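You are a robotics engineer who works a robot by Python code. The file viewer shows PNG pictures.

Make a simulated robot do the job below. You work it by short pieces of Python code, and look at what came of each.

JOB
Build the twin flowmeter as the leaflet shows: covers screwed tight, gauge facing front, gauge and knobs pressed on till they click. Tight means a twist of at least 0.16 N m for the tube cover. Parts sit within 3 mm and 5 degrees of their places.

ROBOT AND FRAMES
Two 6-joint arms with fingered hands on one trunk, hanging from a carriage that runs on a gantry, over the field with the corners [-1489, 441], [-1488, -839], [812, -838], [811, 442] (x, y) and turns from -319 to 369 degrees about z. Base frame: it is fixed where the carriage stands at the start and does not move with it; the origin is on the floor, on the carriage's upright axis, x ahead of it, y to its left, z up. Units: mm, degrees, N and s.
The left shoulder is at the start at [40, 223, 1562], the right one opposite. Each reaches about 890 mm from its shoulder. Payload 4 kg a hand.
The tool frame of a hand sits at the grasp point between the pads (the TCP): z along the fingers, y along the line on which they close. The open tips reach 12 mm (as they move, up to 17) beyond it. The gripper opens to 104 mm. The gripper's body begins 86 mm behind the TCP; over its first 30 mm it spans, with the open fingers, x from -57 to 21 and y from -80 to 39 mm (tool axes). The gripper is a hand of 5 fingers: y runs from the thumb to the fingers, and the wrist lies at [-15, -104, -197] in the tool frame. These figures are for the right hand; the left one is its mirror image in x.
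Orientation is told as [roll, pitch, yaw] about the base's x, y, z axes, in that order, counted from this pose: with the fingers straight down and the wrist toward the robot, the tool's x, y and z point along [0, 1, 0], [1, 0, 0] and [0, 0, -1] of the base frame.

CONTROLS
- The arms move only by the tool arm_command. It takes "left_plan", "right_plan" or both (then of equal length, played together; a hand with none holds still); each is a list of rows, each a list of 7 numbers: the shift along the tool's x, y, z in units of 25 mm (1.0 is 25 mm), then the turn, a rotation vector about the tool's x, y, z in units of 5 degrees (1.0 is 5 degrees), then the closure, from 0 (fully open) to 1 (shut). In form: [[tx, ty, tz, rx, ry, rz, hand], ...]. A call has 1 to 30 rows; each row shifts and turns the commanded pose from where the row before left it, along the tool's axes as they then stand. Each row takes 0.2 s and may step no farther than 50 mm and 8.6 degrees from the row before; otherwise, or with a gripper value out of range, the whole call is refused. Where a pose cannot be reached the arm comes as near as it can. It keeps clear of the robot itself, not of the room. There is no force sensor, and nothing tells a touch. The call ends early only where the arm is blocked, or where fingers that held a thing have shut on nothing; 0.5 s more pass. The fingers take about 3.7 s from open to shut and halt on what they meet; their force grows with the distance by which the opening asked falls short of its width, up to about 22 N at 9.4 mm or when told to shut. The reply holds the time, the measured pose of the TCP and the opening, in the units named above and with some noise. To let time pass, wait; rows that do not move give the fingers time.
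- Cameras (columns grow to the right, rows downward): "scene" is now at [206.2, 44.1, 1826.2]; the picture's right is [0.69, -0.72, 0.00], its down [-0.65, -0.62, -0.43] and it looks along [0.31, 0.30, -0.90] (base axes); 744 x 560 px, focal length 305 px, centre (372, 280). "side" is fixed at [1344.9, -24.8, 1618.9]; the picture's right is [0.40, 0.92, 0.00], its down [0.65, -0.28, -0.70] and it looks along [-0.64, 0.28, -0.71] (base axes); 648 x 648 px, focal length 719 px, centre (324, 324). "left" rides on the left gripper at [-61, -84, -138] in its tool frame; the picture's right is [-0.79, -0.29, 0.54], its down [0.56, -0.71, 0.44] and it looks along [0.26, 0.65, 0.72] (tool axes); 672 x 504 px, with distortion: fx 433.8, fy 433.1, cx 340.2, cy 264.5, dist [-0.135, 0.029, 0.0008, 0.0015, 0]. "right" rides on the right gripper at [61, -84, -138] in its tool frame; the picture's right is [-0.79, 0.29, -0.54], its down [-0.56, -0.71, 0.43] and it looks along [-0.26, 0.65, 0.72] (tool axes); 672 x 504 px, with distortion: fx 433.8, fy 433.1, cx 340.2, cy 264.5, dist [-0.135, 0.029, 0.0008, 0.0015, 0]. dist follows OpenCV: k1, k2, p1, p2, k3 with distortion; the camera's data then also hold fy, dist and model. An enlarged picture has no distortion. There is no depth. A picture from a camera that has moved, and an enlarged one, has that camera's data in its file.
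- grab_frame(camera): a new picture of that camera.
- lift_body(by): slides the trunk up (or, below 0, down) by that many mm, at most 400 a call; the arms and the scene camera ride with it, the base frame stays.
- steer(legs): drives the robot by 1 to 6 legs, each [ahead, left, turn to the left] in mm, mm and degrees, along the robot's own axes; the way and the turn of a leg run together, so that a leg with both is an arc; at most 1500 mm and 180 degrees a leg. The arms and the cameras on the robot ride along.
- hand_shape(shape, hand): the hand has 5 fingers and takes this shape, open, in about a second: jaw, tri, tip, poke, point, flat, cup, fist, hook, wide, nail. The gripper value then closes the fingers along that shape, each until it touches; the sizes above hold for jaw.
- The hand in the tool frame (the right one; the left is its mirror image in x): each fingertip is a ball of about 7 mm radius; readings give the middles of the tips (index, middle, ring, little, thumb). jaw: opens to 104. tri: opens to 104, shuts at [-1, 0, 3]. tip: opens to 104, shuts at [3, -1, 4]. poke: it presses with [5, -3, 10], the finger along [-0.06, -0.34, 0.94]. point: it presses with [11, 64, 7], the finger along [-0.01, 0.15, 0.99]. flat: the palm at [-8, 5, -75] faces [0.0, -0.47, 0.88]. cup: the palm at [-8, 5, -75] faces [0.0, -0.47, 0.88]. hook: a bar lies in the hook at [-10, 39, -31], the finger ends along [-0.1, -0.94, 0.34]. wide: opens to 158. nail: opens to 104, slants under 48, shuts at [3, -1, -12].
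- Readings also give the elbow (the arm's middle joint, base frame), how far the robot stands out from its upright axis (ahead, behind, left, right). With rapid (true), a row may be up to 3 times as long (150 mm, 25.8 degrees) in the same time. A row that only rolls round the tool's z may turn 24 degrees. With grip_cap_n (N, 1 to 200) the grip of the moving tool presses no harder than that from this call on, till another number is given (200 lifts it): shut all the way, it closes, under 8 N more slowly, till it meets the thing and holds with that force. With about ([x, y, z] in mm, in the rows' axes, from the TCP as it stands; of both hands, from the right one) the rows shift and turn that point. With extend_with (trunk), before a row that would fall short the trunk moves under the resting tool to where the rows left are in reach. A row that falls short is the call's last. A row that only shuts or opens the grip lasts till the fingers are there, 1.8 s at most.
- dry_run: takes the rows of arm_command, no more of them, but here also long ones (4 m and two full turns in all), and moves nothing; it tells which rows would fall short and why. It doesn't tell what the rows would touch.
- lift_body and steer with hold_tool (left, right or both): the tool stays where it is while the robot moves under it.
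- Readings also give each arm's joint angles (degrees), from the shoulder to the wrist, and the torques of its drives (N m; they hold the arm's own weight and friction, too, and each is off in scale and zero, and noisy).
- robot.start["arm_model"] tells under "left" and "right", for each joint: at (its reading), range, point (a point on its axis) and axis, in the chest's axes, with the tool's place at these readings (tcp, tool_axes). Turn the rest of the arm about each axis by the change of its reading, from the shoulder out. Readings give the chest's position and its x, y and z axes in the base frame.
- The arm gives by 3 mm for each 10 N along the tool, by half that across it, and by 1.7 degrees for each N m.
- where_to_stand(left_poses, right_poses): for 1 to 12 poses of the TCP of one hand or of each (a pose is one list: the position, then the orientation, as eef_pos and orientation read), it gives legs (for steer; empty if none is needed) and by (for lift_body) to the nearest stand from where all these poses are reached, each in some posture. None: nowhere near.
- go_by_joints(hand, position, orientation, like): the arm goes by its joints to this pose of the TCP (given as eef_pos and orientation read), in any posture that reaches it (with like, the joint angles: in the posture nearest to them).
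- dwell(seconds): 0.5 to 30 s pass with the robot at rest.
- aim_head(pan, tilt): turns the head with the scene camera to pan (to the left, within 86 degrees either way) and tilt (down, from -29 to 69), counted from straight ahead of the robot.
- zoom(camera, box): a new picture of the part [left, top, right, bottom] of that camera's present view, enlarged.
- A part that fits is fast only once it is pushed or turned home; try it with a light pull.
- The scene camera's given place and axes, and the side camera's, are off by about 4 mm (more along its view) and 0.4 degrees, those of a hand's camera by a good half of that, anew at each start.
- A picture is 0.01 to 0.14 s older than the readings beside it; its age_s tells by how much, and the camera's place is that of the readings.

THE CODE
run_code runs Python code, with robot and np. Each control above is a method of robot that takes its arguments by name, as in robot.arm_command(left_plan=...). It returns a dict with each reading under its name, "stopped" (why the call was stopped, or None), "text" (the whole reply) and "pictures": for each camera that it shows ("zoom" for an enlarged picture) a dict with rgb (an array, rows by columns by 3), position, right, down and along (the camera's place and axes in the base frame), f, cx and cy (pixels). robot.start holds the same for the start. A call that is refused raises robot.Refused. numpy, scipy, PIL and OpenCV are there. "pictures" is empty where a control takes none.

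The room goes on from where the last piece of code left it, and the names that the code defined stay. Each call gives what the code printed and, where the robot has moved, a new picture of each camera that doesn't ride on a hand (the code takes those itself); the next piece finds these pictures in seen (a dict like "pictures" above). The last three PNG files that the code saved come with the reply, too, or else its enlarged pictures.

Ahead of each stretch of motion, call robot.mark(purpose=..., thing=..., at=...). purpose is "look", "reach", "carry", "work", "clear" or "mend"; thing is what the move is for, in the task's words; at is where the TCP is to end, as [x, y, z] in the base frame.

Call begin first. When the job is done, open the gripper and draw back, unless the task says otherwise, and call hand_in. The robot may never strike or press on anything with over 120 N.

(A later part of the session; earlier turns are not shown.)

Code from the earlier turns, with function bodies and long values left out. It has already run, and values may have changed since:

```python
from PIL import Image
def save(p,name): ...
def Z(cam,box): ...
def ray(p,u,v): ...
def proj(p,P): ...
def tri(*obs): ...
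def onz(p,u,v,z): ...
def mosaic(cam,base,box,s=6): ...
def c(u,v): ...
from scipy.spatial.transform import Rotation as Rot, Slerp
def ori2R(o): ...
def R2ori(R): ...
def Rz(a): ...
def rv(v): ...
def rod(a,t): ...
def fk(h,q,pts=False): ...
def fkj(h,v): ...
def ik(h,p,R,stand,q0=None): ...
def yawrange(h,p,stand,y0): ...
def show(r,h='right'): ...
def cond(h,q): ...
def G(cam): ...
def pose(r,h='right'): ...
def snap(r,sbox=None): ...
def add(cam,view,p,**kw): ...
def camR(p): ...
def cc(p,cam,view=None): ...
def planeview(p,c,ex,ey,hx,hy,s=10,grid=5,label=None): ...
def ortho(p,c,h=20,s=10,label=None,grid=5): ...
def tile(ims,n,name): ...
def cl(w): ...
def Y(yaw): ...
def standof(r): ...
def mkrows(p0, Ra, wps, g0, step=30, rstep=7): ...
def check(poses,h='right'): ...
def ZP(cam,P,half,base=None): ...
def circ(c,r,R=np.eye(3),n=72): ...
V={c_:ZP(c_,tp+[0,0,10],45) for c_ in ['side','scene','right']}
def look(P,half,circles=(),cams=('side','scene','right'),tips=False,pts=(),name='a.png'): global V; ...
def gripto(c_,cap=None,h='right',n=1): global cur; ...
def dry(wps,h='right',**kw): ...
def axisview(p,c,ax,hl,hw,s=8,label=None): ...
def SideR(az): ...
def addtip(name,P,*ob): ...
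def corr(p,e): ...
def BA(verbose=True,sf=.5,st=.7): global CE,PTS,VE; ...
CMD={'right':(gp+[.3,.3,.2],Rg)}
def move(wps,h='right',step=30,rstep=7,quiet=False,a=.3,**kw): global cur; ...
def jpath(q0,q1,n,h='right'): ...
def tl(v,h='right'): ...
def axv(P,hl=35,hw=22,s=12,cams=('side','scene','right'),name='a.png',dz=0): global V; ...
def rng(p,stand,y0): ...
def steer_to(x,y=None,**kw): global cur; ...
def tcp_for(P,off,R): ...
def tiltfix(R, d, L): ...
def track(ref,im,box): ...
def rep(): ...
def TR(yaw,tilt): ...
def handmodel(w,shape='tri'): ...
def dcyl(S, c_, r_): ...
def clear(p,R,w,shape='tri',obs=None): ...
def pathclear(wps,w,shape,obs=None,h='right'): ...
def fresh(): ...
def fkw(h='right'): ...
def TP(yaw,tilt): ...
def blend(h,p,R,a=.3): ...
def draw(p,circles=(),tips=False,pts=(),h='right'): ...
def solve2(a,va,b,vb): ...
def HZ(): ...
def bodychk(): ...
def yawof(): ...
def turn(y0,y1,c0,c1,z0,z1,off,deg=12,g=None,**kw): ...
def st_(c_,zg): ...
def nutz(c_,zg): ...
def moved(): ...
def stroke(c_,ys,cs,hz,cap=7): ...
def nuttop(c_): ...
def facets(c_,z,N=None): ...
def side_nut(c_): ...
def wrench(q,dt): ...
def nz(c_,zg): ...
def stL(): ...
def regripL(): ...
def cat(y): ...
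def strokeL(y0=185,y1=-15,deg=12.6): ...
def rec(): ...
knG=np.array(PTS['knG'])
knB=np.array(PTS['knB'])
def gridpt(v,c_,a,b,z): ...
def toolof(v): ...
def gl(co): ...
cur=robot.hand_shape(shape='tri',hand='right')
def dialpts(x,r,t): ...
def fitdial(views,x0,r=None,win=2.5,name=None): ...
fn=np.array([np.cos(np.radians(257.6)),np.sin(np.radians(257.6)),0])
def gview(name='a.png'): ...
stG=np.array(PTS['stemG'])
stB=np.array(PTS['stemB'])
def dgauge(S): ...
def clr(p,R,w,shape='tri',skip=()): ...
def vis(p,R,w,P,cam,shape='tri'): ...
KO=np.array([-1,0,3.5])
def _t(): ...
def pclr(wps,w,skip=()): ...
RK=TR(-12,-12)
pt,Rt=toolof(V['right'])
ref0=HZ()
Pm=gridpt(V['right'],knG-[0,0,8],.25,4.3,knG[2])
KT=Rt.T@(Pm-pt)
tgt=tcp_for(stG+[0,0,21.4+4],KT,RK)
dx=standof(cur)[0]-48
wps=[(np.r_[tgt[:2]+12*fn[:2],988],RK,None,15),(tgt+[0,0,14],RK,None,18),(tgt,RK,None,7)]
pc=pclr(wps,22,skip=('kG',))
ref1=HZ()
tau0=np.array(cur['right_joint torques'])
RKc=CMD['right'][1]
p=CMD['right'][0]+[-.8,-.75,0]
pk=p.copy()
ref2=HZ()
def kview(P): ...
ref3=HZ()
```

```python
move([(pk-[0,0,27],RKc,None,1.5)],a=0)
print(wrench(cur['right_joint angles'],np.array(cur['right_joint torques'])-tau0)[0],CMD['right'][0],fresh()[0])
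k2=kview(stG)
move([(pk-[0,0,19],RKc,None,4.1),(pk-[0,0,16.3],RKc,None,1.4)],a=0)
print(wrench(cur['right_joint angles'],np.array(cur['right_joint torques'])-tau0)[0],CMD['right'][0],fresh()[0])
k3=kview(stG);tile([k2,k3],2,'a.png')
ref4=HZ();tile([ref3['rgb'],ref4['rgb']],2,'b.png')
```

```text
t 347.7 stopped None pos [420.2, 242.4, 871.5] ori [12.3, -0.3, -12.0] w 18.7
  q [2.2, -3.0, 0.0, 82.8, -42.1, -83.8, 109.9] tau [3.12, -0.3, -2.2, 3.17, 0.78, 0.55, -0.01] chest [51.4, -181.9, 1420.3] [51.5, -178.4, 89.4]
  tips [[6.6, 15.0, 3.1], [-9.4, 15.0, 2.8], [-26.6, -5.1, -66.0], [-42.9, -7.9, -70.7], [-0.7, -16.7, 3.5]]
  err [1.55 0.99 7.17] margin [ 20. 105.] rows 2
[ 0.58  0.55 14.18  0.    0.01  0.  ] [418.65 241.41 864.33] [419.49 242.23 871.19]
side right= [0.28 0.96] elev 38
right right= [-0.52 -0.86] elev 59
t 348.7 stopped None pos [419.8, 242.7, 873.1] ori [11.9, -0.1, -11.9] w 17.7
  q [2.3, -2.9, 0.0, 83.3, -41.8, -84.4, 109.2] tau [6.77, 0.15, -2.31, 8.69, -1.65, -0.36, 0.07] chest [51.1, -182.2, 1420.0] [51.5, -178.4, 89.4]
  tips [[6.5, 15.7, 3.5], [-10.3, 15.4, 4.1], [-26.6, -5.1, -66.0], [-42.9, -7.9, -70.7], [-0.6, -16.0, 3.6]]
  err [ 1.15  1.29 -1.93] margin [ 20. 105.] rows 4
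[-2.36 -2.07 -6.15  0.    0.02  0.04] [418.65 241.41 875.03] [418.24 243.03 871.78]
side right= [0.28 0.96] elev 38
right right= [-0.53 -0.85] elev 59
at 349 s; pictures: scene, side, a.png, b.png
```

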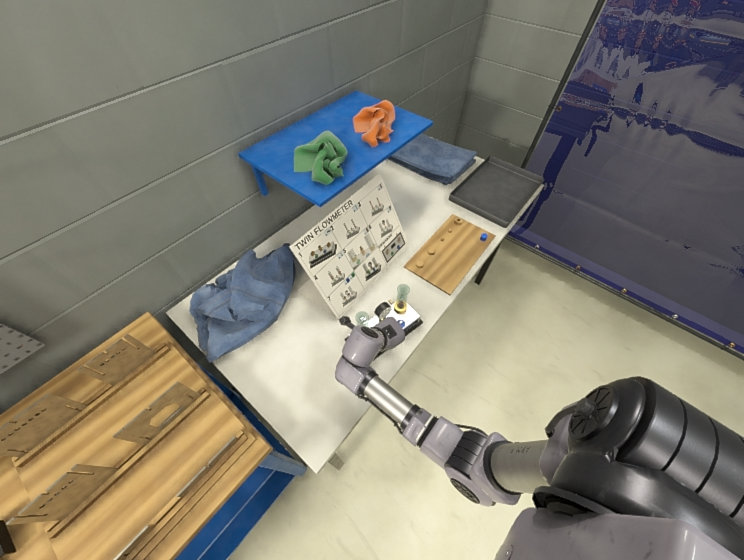

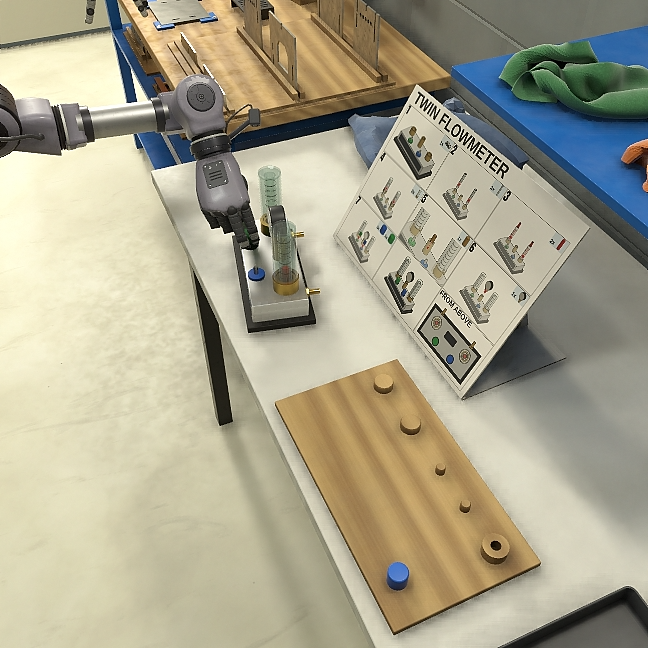

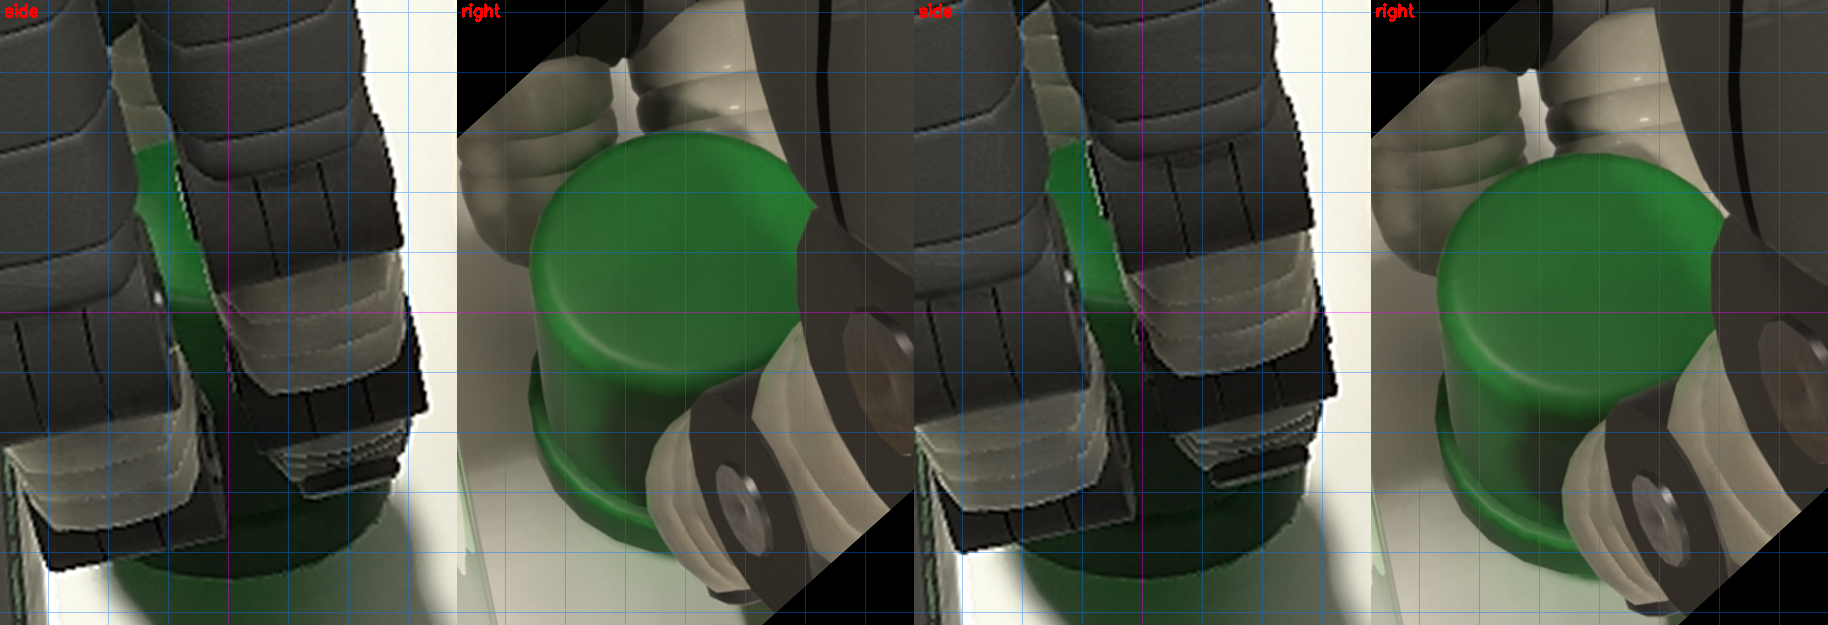

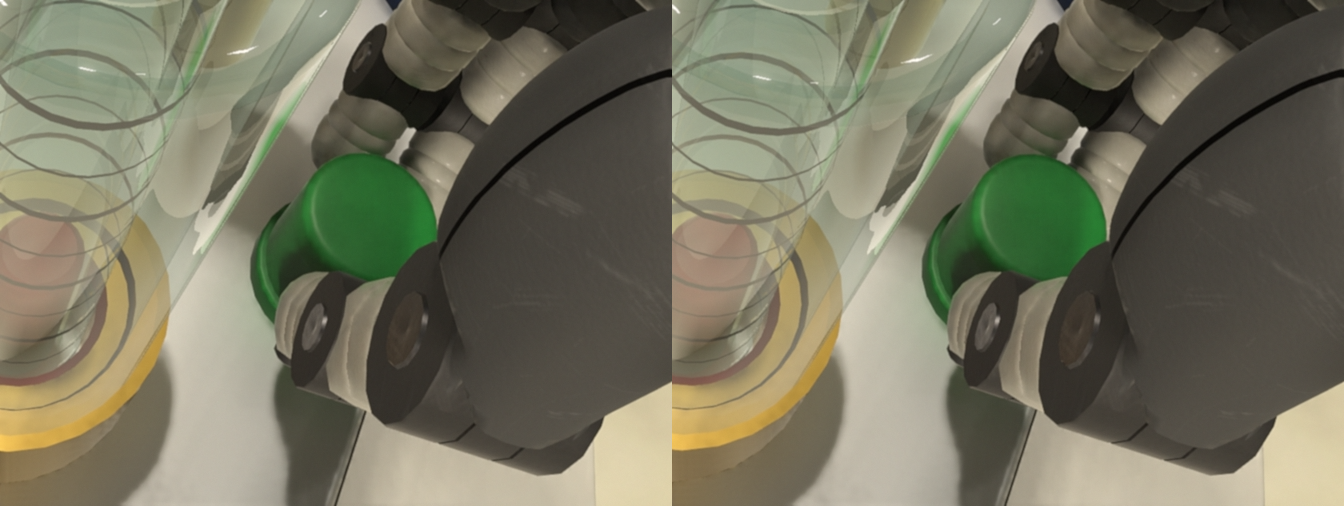

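```python
RB=TR(-22,-14);kp=tcp_for(knB-[0,0,8],KO,RB)
p=CMD['right'][0].copy()
wps=[(p+[0,0,22],None,None,11),(np.r_[p[:2]+14*fn[:2],960],None,None,24),([455,kp[1],992],RB,None,24)]
pc=pclr(wps,36,skip=('kG',));print(pc,check(mkrows(*CMD['right'],wps,0)[1]));assert min(pc.values())>8
robot.mark(purpose='clear',thing='green knob',at=[455,float(kp[1]),992])
gripto(cl(36))
move(wps)
robot.mark(purpose='reach',thing='blue knob',at=kp.tolist())
steer_to(standof(cur)[0]+kp[0]-455-35)
move([(kp+[0,0,50],RB,None,28),(kp+[0,0,19],RB,None,11)])
axv(knB,30,25,12,cams=('side','right'));VB=V['right']
look(stG+[30,0,20],70,cams=('side','scene'),name='b.png')
```

```text
{'tL': 16, 'tR': 58, 'post': 18, 'body': 23, 'gauge': 15} (9.046550298080803, np.float64(101.25816284762529))
t 350.1 stopped None pos [420.4, 241.0, 875.0] ori [12.0, 0.0, -11.9] w 35.2
  q [2.3, -2.9, 0.0, 83.8, -41.7, -84.6, 109.0] tau [6.93, 0.8, -2.25, 7.15, -1.14, -0.03, 0.08] chest [51.1, -182.2, 1420.1] [51.5, -178.4, 89.4]
  tips [[8.1, 24.7, 4.5], [-10.6, 24.5, 4.0], [-26.2, -7.4, -57.2], [-41.3, -10.1, -62.8], [0.4, -26.0, 2.4]]
t 352.2 stopped None pos [456.3, 207.0, 992.9] ori [14.1, 0.0, -22.1] w 35.6
  q [1.6, 2.0, 0.0, 105.8, -39.0, -106.0, 104.6] tau [6.74, 2.32, -2.4, 6.89, -1.19, 0.23, 0.07] chest [51.0, -182.3, 1420.1] [51.5, -178.4, 89.4]
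  tips [[8.1, 24.7, 4.5], [-10.6, 24.5, 4.0], [-26.2, -7.4, -57.2], [-42.3, -9.9, -61.7], [0.4, -26.0, 2.4]]
  err [ 1.3  -0.24  0.9 ] margin [  9. 101.] rows 8
t 355.4 stopped None pos [999.1, 205.0, 992.3] ori [14.1, 0.0, -22.2] w 35.6
  q [1.7, 2.0, 0.0, 105.8, -39.1, -106.1, 104.4] tau [5.95, 1.98, -2.66, 6.79, -1.23, 0.32, 0.13] chest [596.3, -182.0, 1421.3] [591.6, -184.8, 89.3]
  tips [[8.1, 24.7, 4.5], [-10.6, 24.5, 4.0], [-26.2, -7.4, -57.2], [-42.3, -9.9, -61.7], [0.4, -26.0, 2.4]]
t 357.4 stopped None pos [1027.3, 206.8, 845.7] ori [14.1, 0.0, -22.2] w 35.6
  q [-0.3, 4.7, 0.0, 80.4, -34.8, -84.2, 121.1] tau [5.69, 3.15, -2.44, 6.67, -1.07, -0.2, 0.05] chest [597.0, -180.9, 1421.0] [592.1, -184.8, 89.3]
  tips [[8.1, 24.7, 4.5], [-10.6, 24.5, 4.0], [-26.2, -7.4, -57.2], [-42.3, -9.9, -61.7], [0.4, -26.0, 2.4]]
  err [ 0.72 -0.44 -0.33] margin [ 12. 104.] rows 8
side right= [0.59 0.81] elev 64
right right= [-0.63 -0.78] elev 62
at 357 s; pictures: scene, side, a.png, b.png
```

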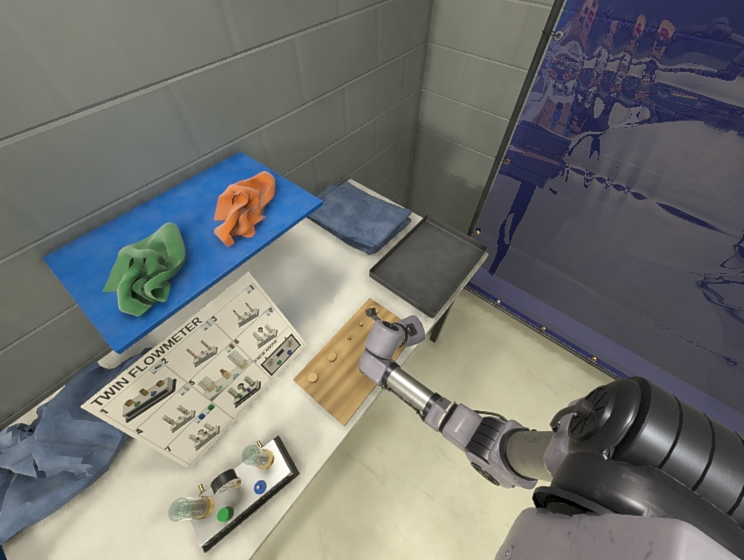

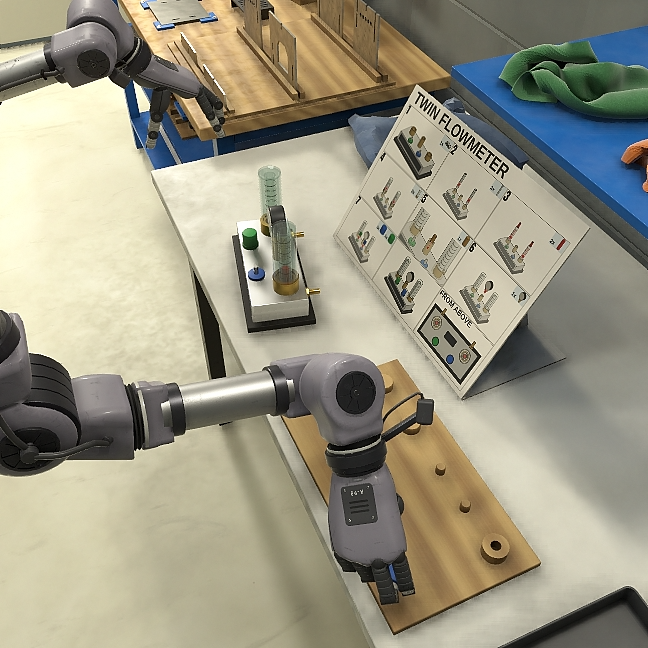

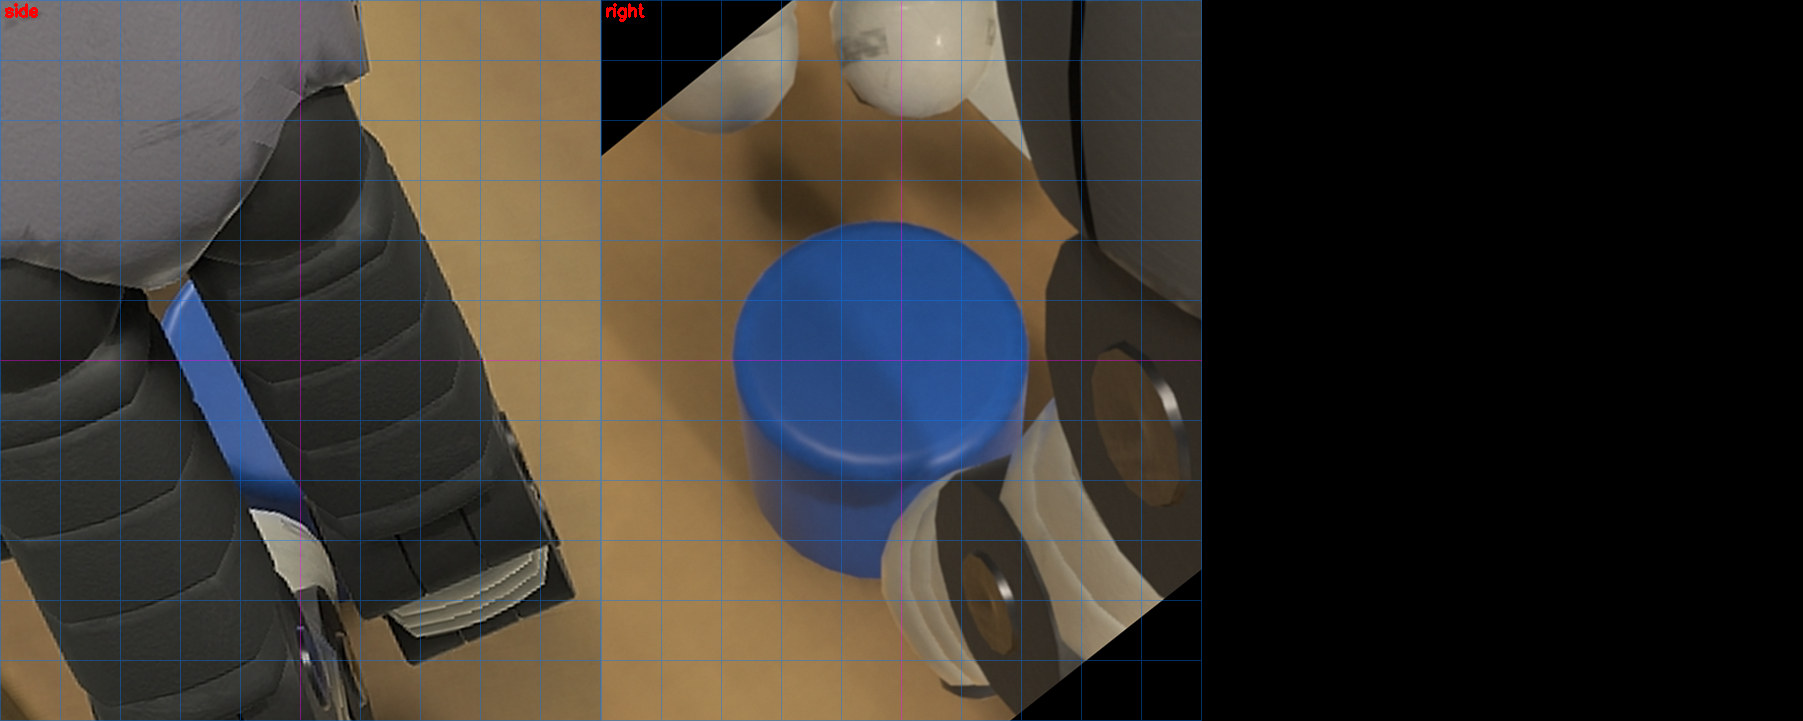

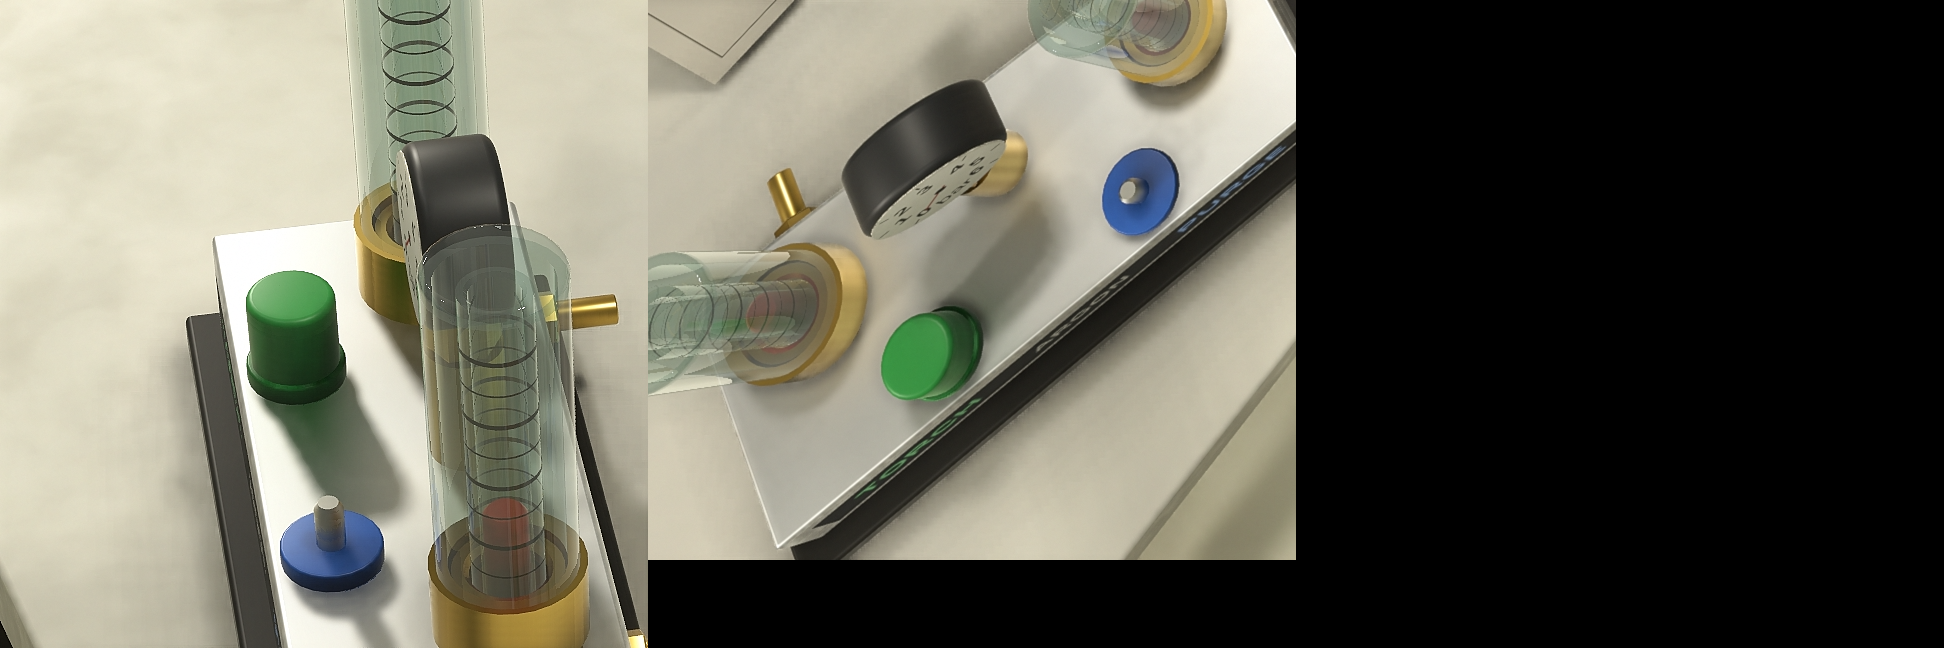

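```python
Pm=gridpt(VB,knB,-1.7,1.1,knB[2]);pt,Rt=toolof(VB);d=Pm-(pt+Rt@KO);print(d)
assert np.abs(d[:2]).max()<4
move([(np.r_[CMD['right'][0][:2]+d[:2],kp[2]+.3],RB,cl(32),6.3)],a=0)
gripto(cl(14),6)
axv(knB,30,25,12,dz=-8,cams=('side','right'))
pt,Rt=toolof(V['right']);print('pinch',pt+Rt@KO,CMD['right'][0]+RB@KO,knB)
refG=ref0;ref0=HZ();tile([refG['rgb'],ref0['rgb']],2,'b.png')
```

```text
[  1.89   1.   -10.21]
t 359.1 stopped None pos [1026.7, 206.5, 827.9] ori [14.1, -0.1, -22.2] w 30.6
  q [0.4, 4.6, 0.0, 76.2, -35.1, -81.3, 123.0] tau [6.0, 2.86, -2.89, 7.16, -1.23, -0.25, 0.06] chest [597.0, -180.9, 1420.9] [592.1, -184.8, 89.3]
  tips [[7.7, 22.7, 5.3], [-10.7, 23.1, 5.0], [-26.4, -7.6, -55.5], [-42.3, -9.9, -61.7], [0.4, -23.9, 3.1]]
  err [-1.87 -1.61  0.57] margin [ 28. 102.] rows 3
t 360.2 stopped None pos [1026.8, 206.3, 827.8] ori [14.1, -0.1, -22.2] w 19.1
  q [0.4, 4.6, 0.0, 76.2, -35.1, -81.3, 123.0] tau [6.02, 3.22, -2.3, 6.92, -1.14, -0.22, -0.09] chest [597.1, -180.9, 1420.9] [592.1, -184.8, 89.3]
  tips [[6.8, 16.0, 3.9], [-10.1, 17.4, 3.2], [-25.9, -7.0, -58.9], [-42.0, -9.4, -64.8], [-0.1, -17.8, 3.1]]
side right= [0.59 0.81] elev 64
right right= [-0.61 -0.79] elev 61
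pinch [1025.5   205.93  823.2 ] [1028.52  207.99  823.7 ] [1026.53  207.13  831.4 ]
at 360 s; pictures: scene, side, a.png, b.png
```

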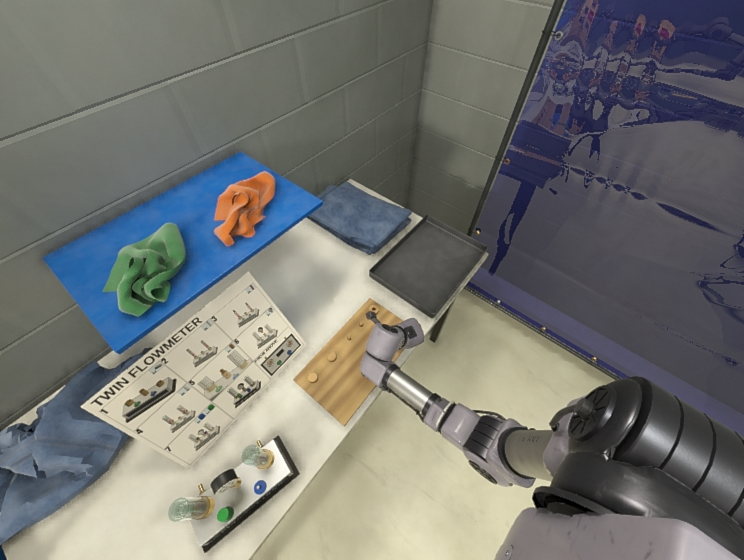

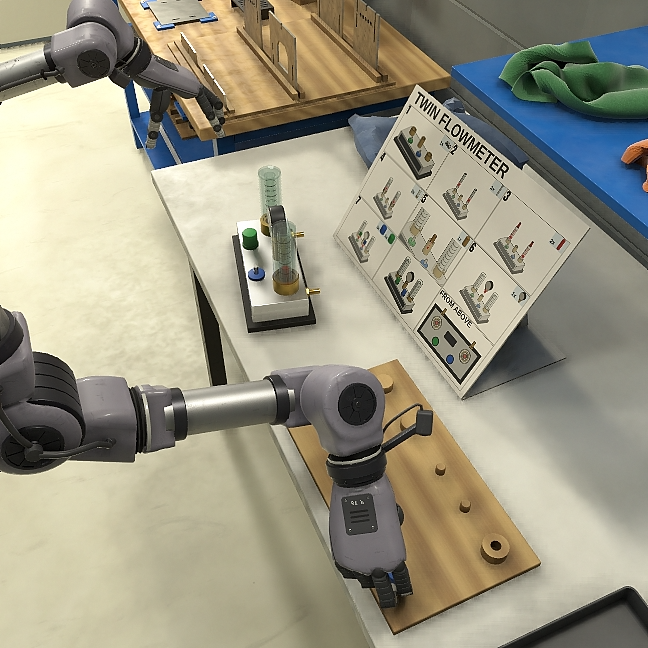

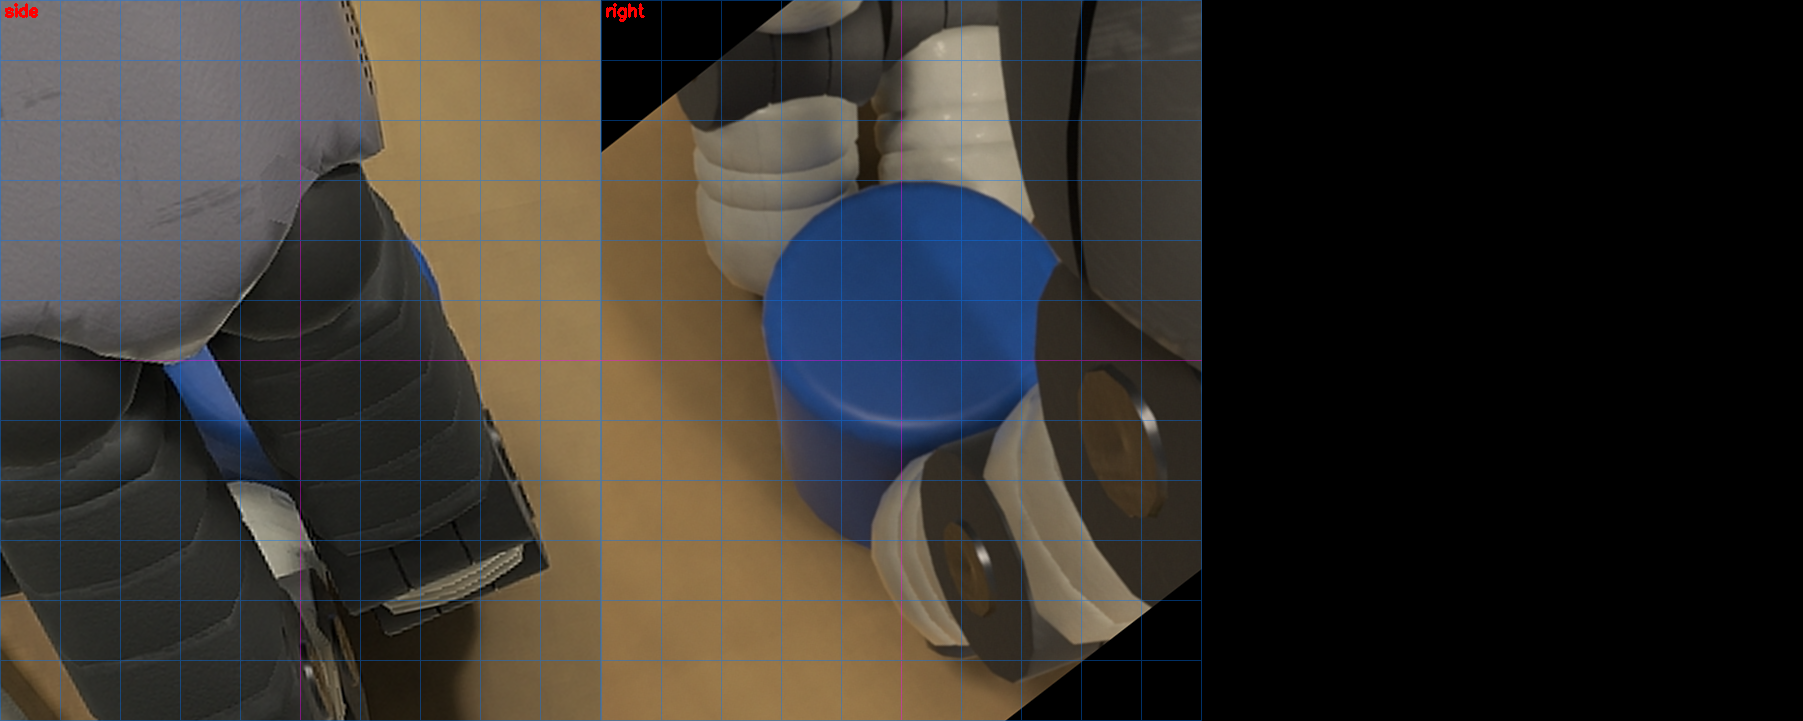

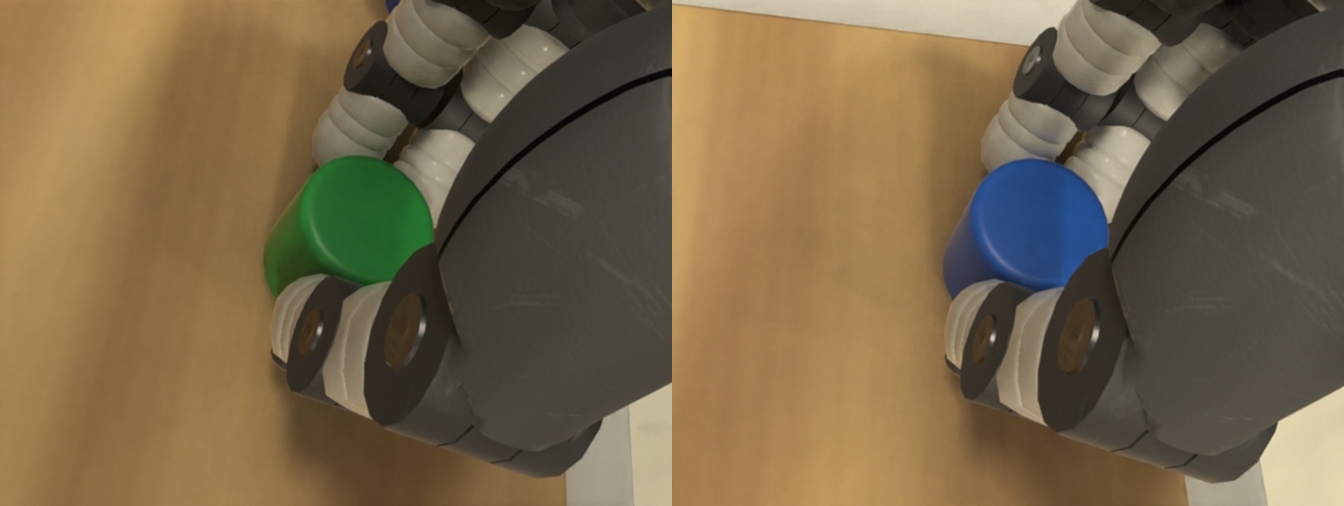

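```python
Pm=gridpt(V['right'],knB-[0,0,8],1.4,4.3,knB[2]);KT=Rt.T@(Pm-pt);print(KT)
tgt=tcp_for(stB+[0,0,21.4+4],KT,RB);p=CMD['right'][0].copy();dx=standof(cur)[0]-105
robot.mark(purpose='carry',thing='blue knob',at=(tgt-[0,0,18]).tolist())
move([(p+[0,0,24],RB,None,8),(p+[-14,0,80],RB,None,22),([tgt[0]+dx-5,tgt[1]-18,994],RB,None,28)])
assert cur['right_gripper_width']>16
steer_to(105,-182)
assert cur['right_gripper_width']>16
wps=[(np.r_[tgt[:2]+15*fn[:2],980],RB,None,15),(tgt+[0,0,14],RB,None,18),(tgt,RB,None,7)]
pc=pclr(wps,22);print(pc);assert min(pc.values())>8
move(wps)
axv(stB,32,25,12,dz=4,cams=('side','right'))
ref1=HZ();tile([ref0['rgb'],ref1['rgb']],2,'b.png')
```

```text
[ 1.13  0.37 -4.42]
t 362.7 stopped None pos [985.1, 203.8, 993.4] ori [14.1, 0.0, -22.2] w 18.7
  q [1.8, -1.1, 0.0, 106.0, -42.3, -105.7, 103.6] tau [6.26, 1.63, -2.79, 6.4, -1.08, 0.17, 0.08] chest [597.0, -180.9, 1420.9] [592.1, -184.8, 89.3]
  tips [[6.8, 16.0, 3.9], [-9.6, 15.7, 4.6], [-27.1, -5.0, -66.4], [-42.7, -7.8, -70.2], [-0.1, -17.8, 3.1]]
  err [-0.31 -2.95 -0.6 ] margin [ 10. 103.] rows 10
t 365.7 stopped None pos [492.8, 204.0, 994.3] ori [14.1, -0.1, -22.1] w 18.7
  q [1.8, -1.0, 0.0, 105.9, -42.2, -105.7, 103.6] tau [6.5, 1.54, -2.47, 7.31, -1.06, 0.1, 0.03] chest [103.5, -182.5, 1420.2] [104.1, -181.0, 89.3]
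  tips [[7.1, 15.7, 3.4], [-9.6, 15.7, 4.6], [-27.1, -5.0, -66.4], [-43.4, -6.8, -71.9], [-0.1, -17.8, 3.1]]
{'tL': 50, 'tR': 14, 'post': 24, 'body': 28, 'kG': 39, 'gauge': 18}
t 368.4 stopped None pos [500.0, 224.3, 891.4] ori [14.1, -0.1, -22.1] w 16.8
  q [2.2, 0.0, 0.0, 86.4, -39.3, -91.2, 116.3] tau [7.15, 1.64, -2.27, 7.0, -1.17, 0.01, -0.02] chest [103.2, -183.1, 1421.7] [103.6, -181.0, 89.3]
  tips [[7.1, 15.7, 3.4], [-9.6, 15.7, 4.6], [-27.1, -5.0, -66.4], [-43.4, -6.8, -71.9], [-0.1, -17.8, 3.1]]
  err [ 1.69 -0.45  0.4 ] margin [ 11. 105.] rows 8
side right= [0.28 0.96] elev 40
right right= [-0.62 -0.78] elev 63
at 368 s; pictures: scene, side, a.png, b.png
```

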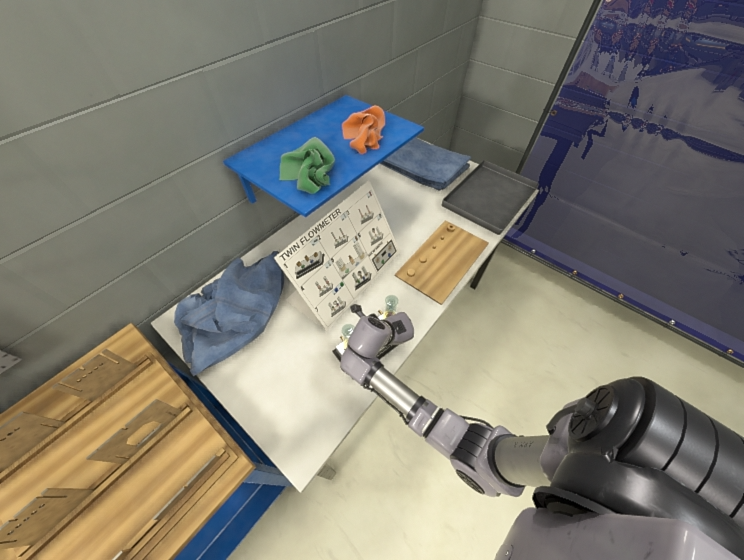

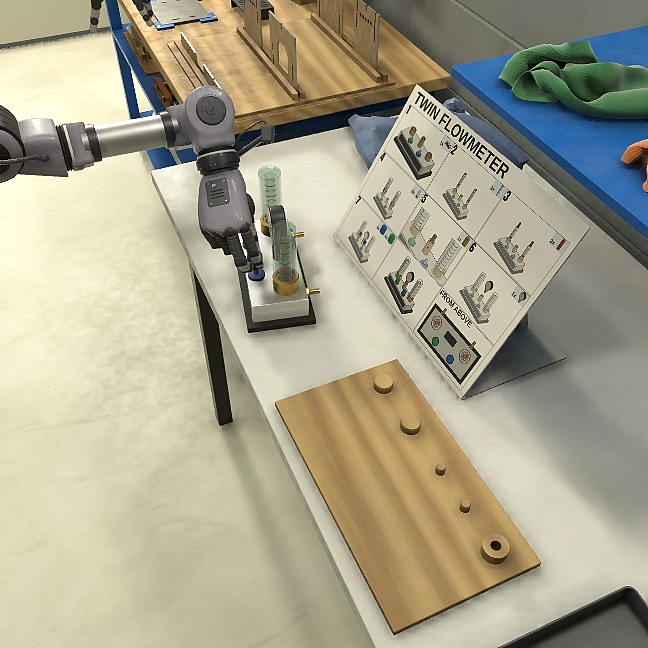

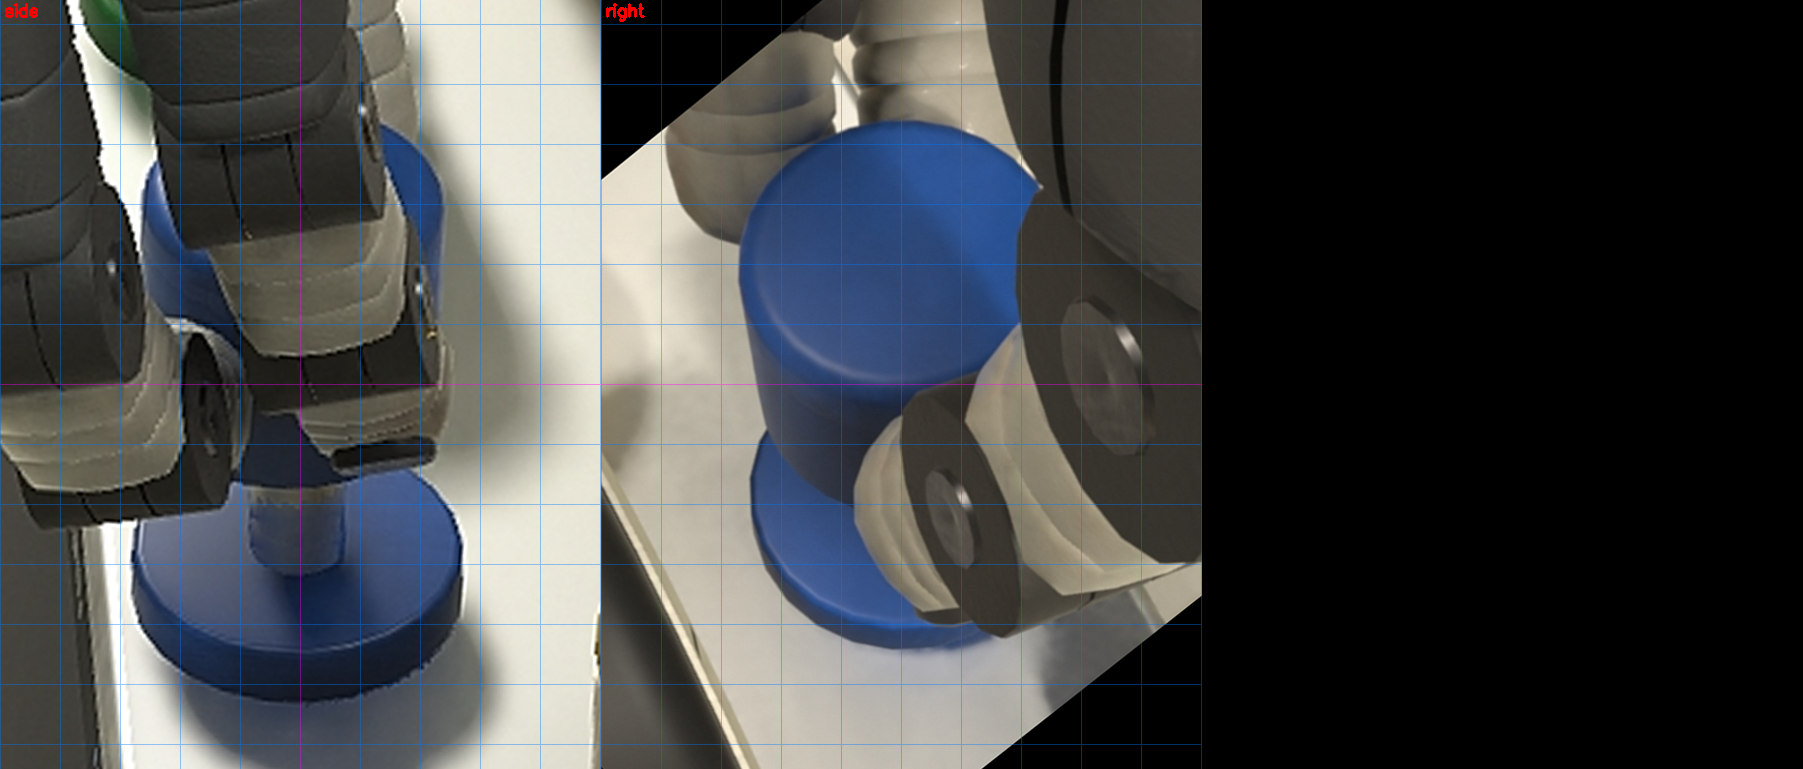

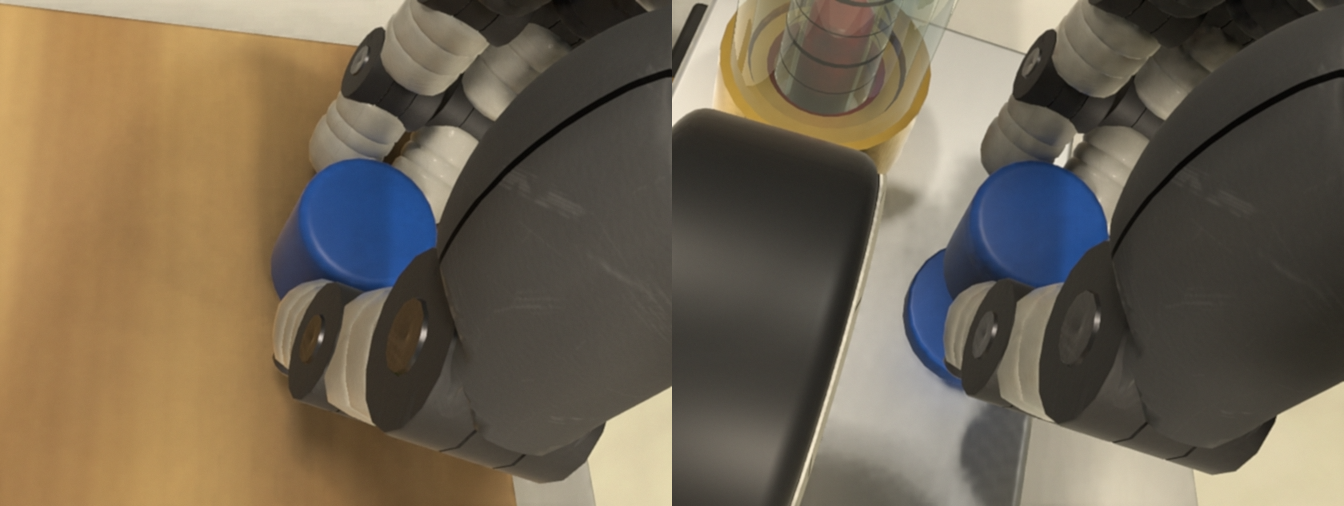

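```python
tau0=np.array(cur['right_joint torques']);ax_=np.array([.4,.45,21.4]);ax_/=np.linalg.norm(ax_)
RBc=Rot.from_rotvec(np.cross(ax_,[0,0,1])).as_matrix()@CMD['right'][1]
pk=CMD['right'][0]+[-.85,.7,0]
move([(pk-[0,0,2],RBc,None,2.5),(pk-[0,0,10],RBc,None,2.7)],a=0)
print(wrench(cur['right_joint angles'],np.array(cur['right_joint torques'])-tau0)[0])
axv(stB,32,25,12,dz=4,cams=('side','right'))
ref2=HZ();tile([ref1['rgb'],ref2['rgb']],2,'b.png')
```

```text
t 369.5 stopped None pos [498.6, 224.7, 882.1] ori [15.3, -0.8, -22.2] w 16.7
  q [1.7, -0.4, 0.0, 84.4, -40.8, -88.7, 118.5] tau [6.71, 2.3, -2.39, 7.13, -1.33, -0.15, 0.06] chest [103.0, -183.1, 1421.7] [103.6, -181.0, 89.3]
  tips [[7.1, 15.7, 3.4], [-10.0, 16.2, 4.0], [-27.1, -5.0, -66.4], [-43.4, -6.8, -71.9], [-0.1, -17.8, 3.1]]
  err [ 0.82 -0.63  1.31] margin [ 22. 108.] rows 4
[-0.01  1.27 -0.13  0.    0.    0.07]
side right= [0.28 0.96] elev 40
right right= [-0.58 -0.81] elev 61
at 370 s; pictures: scene, side, a.png, b.png
```

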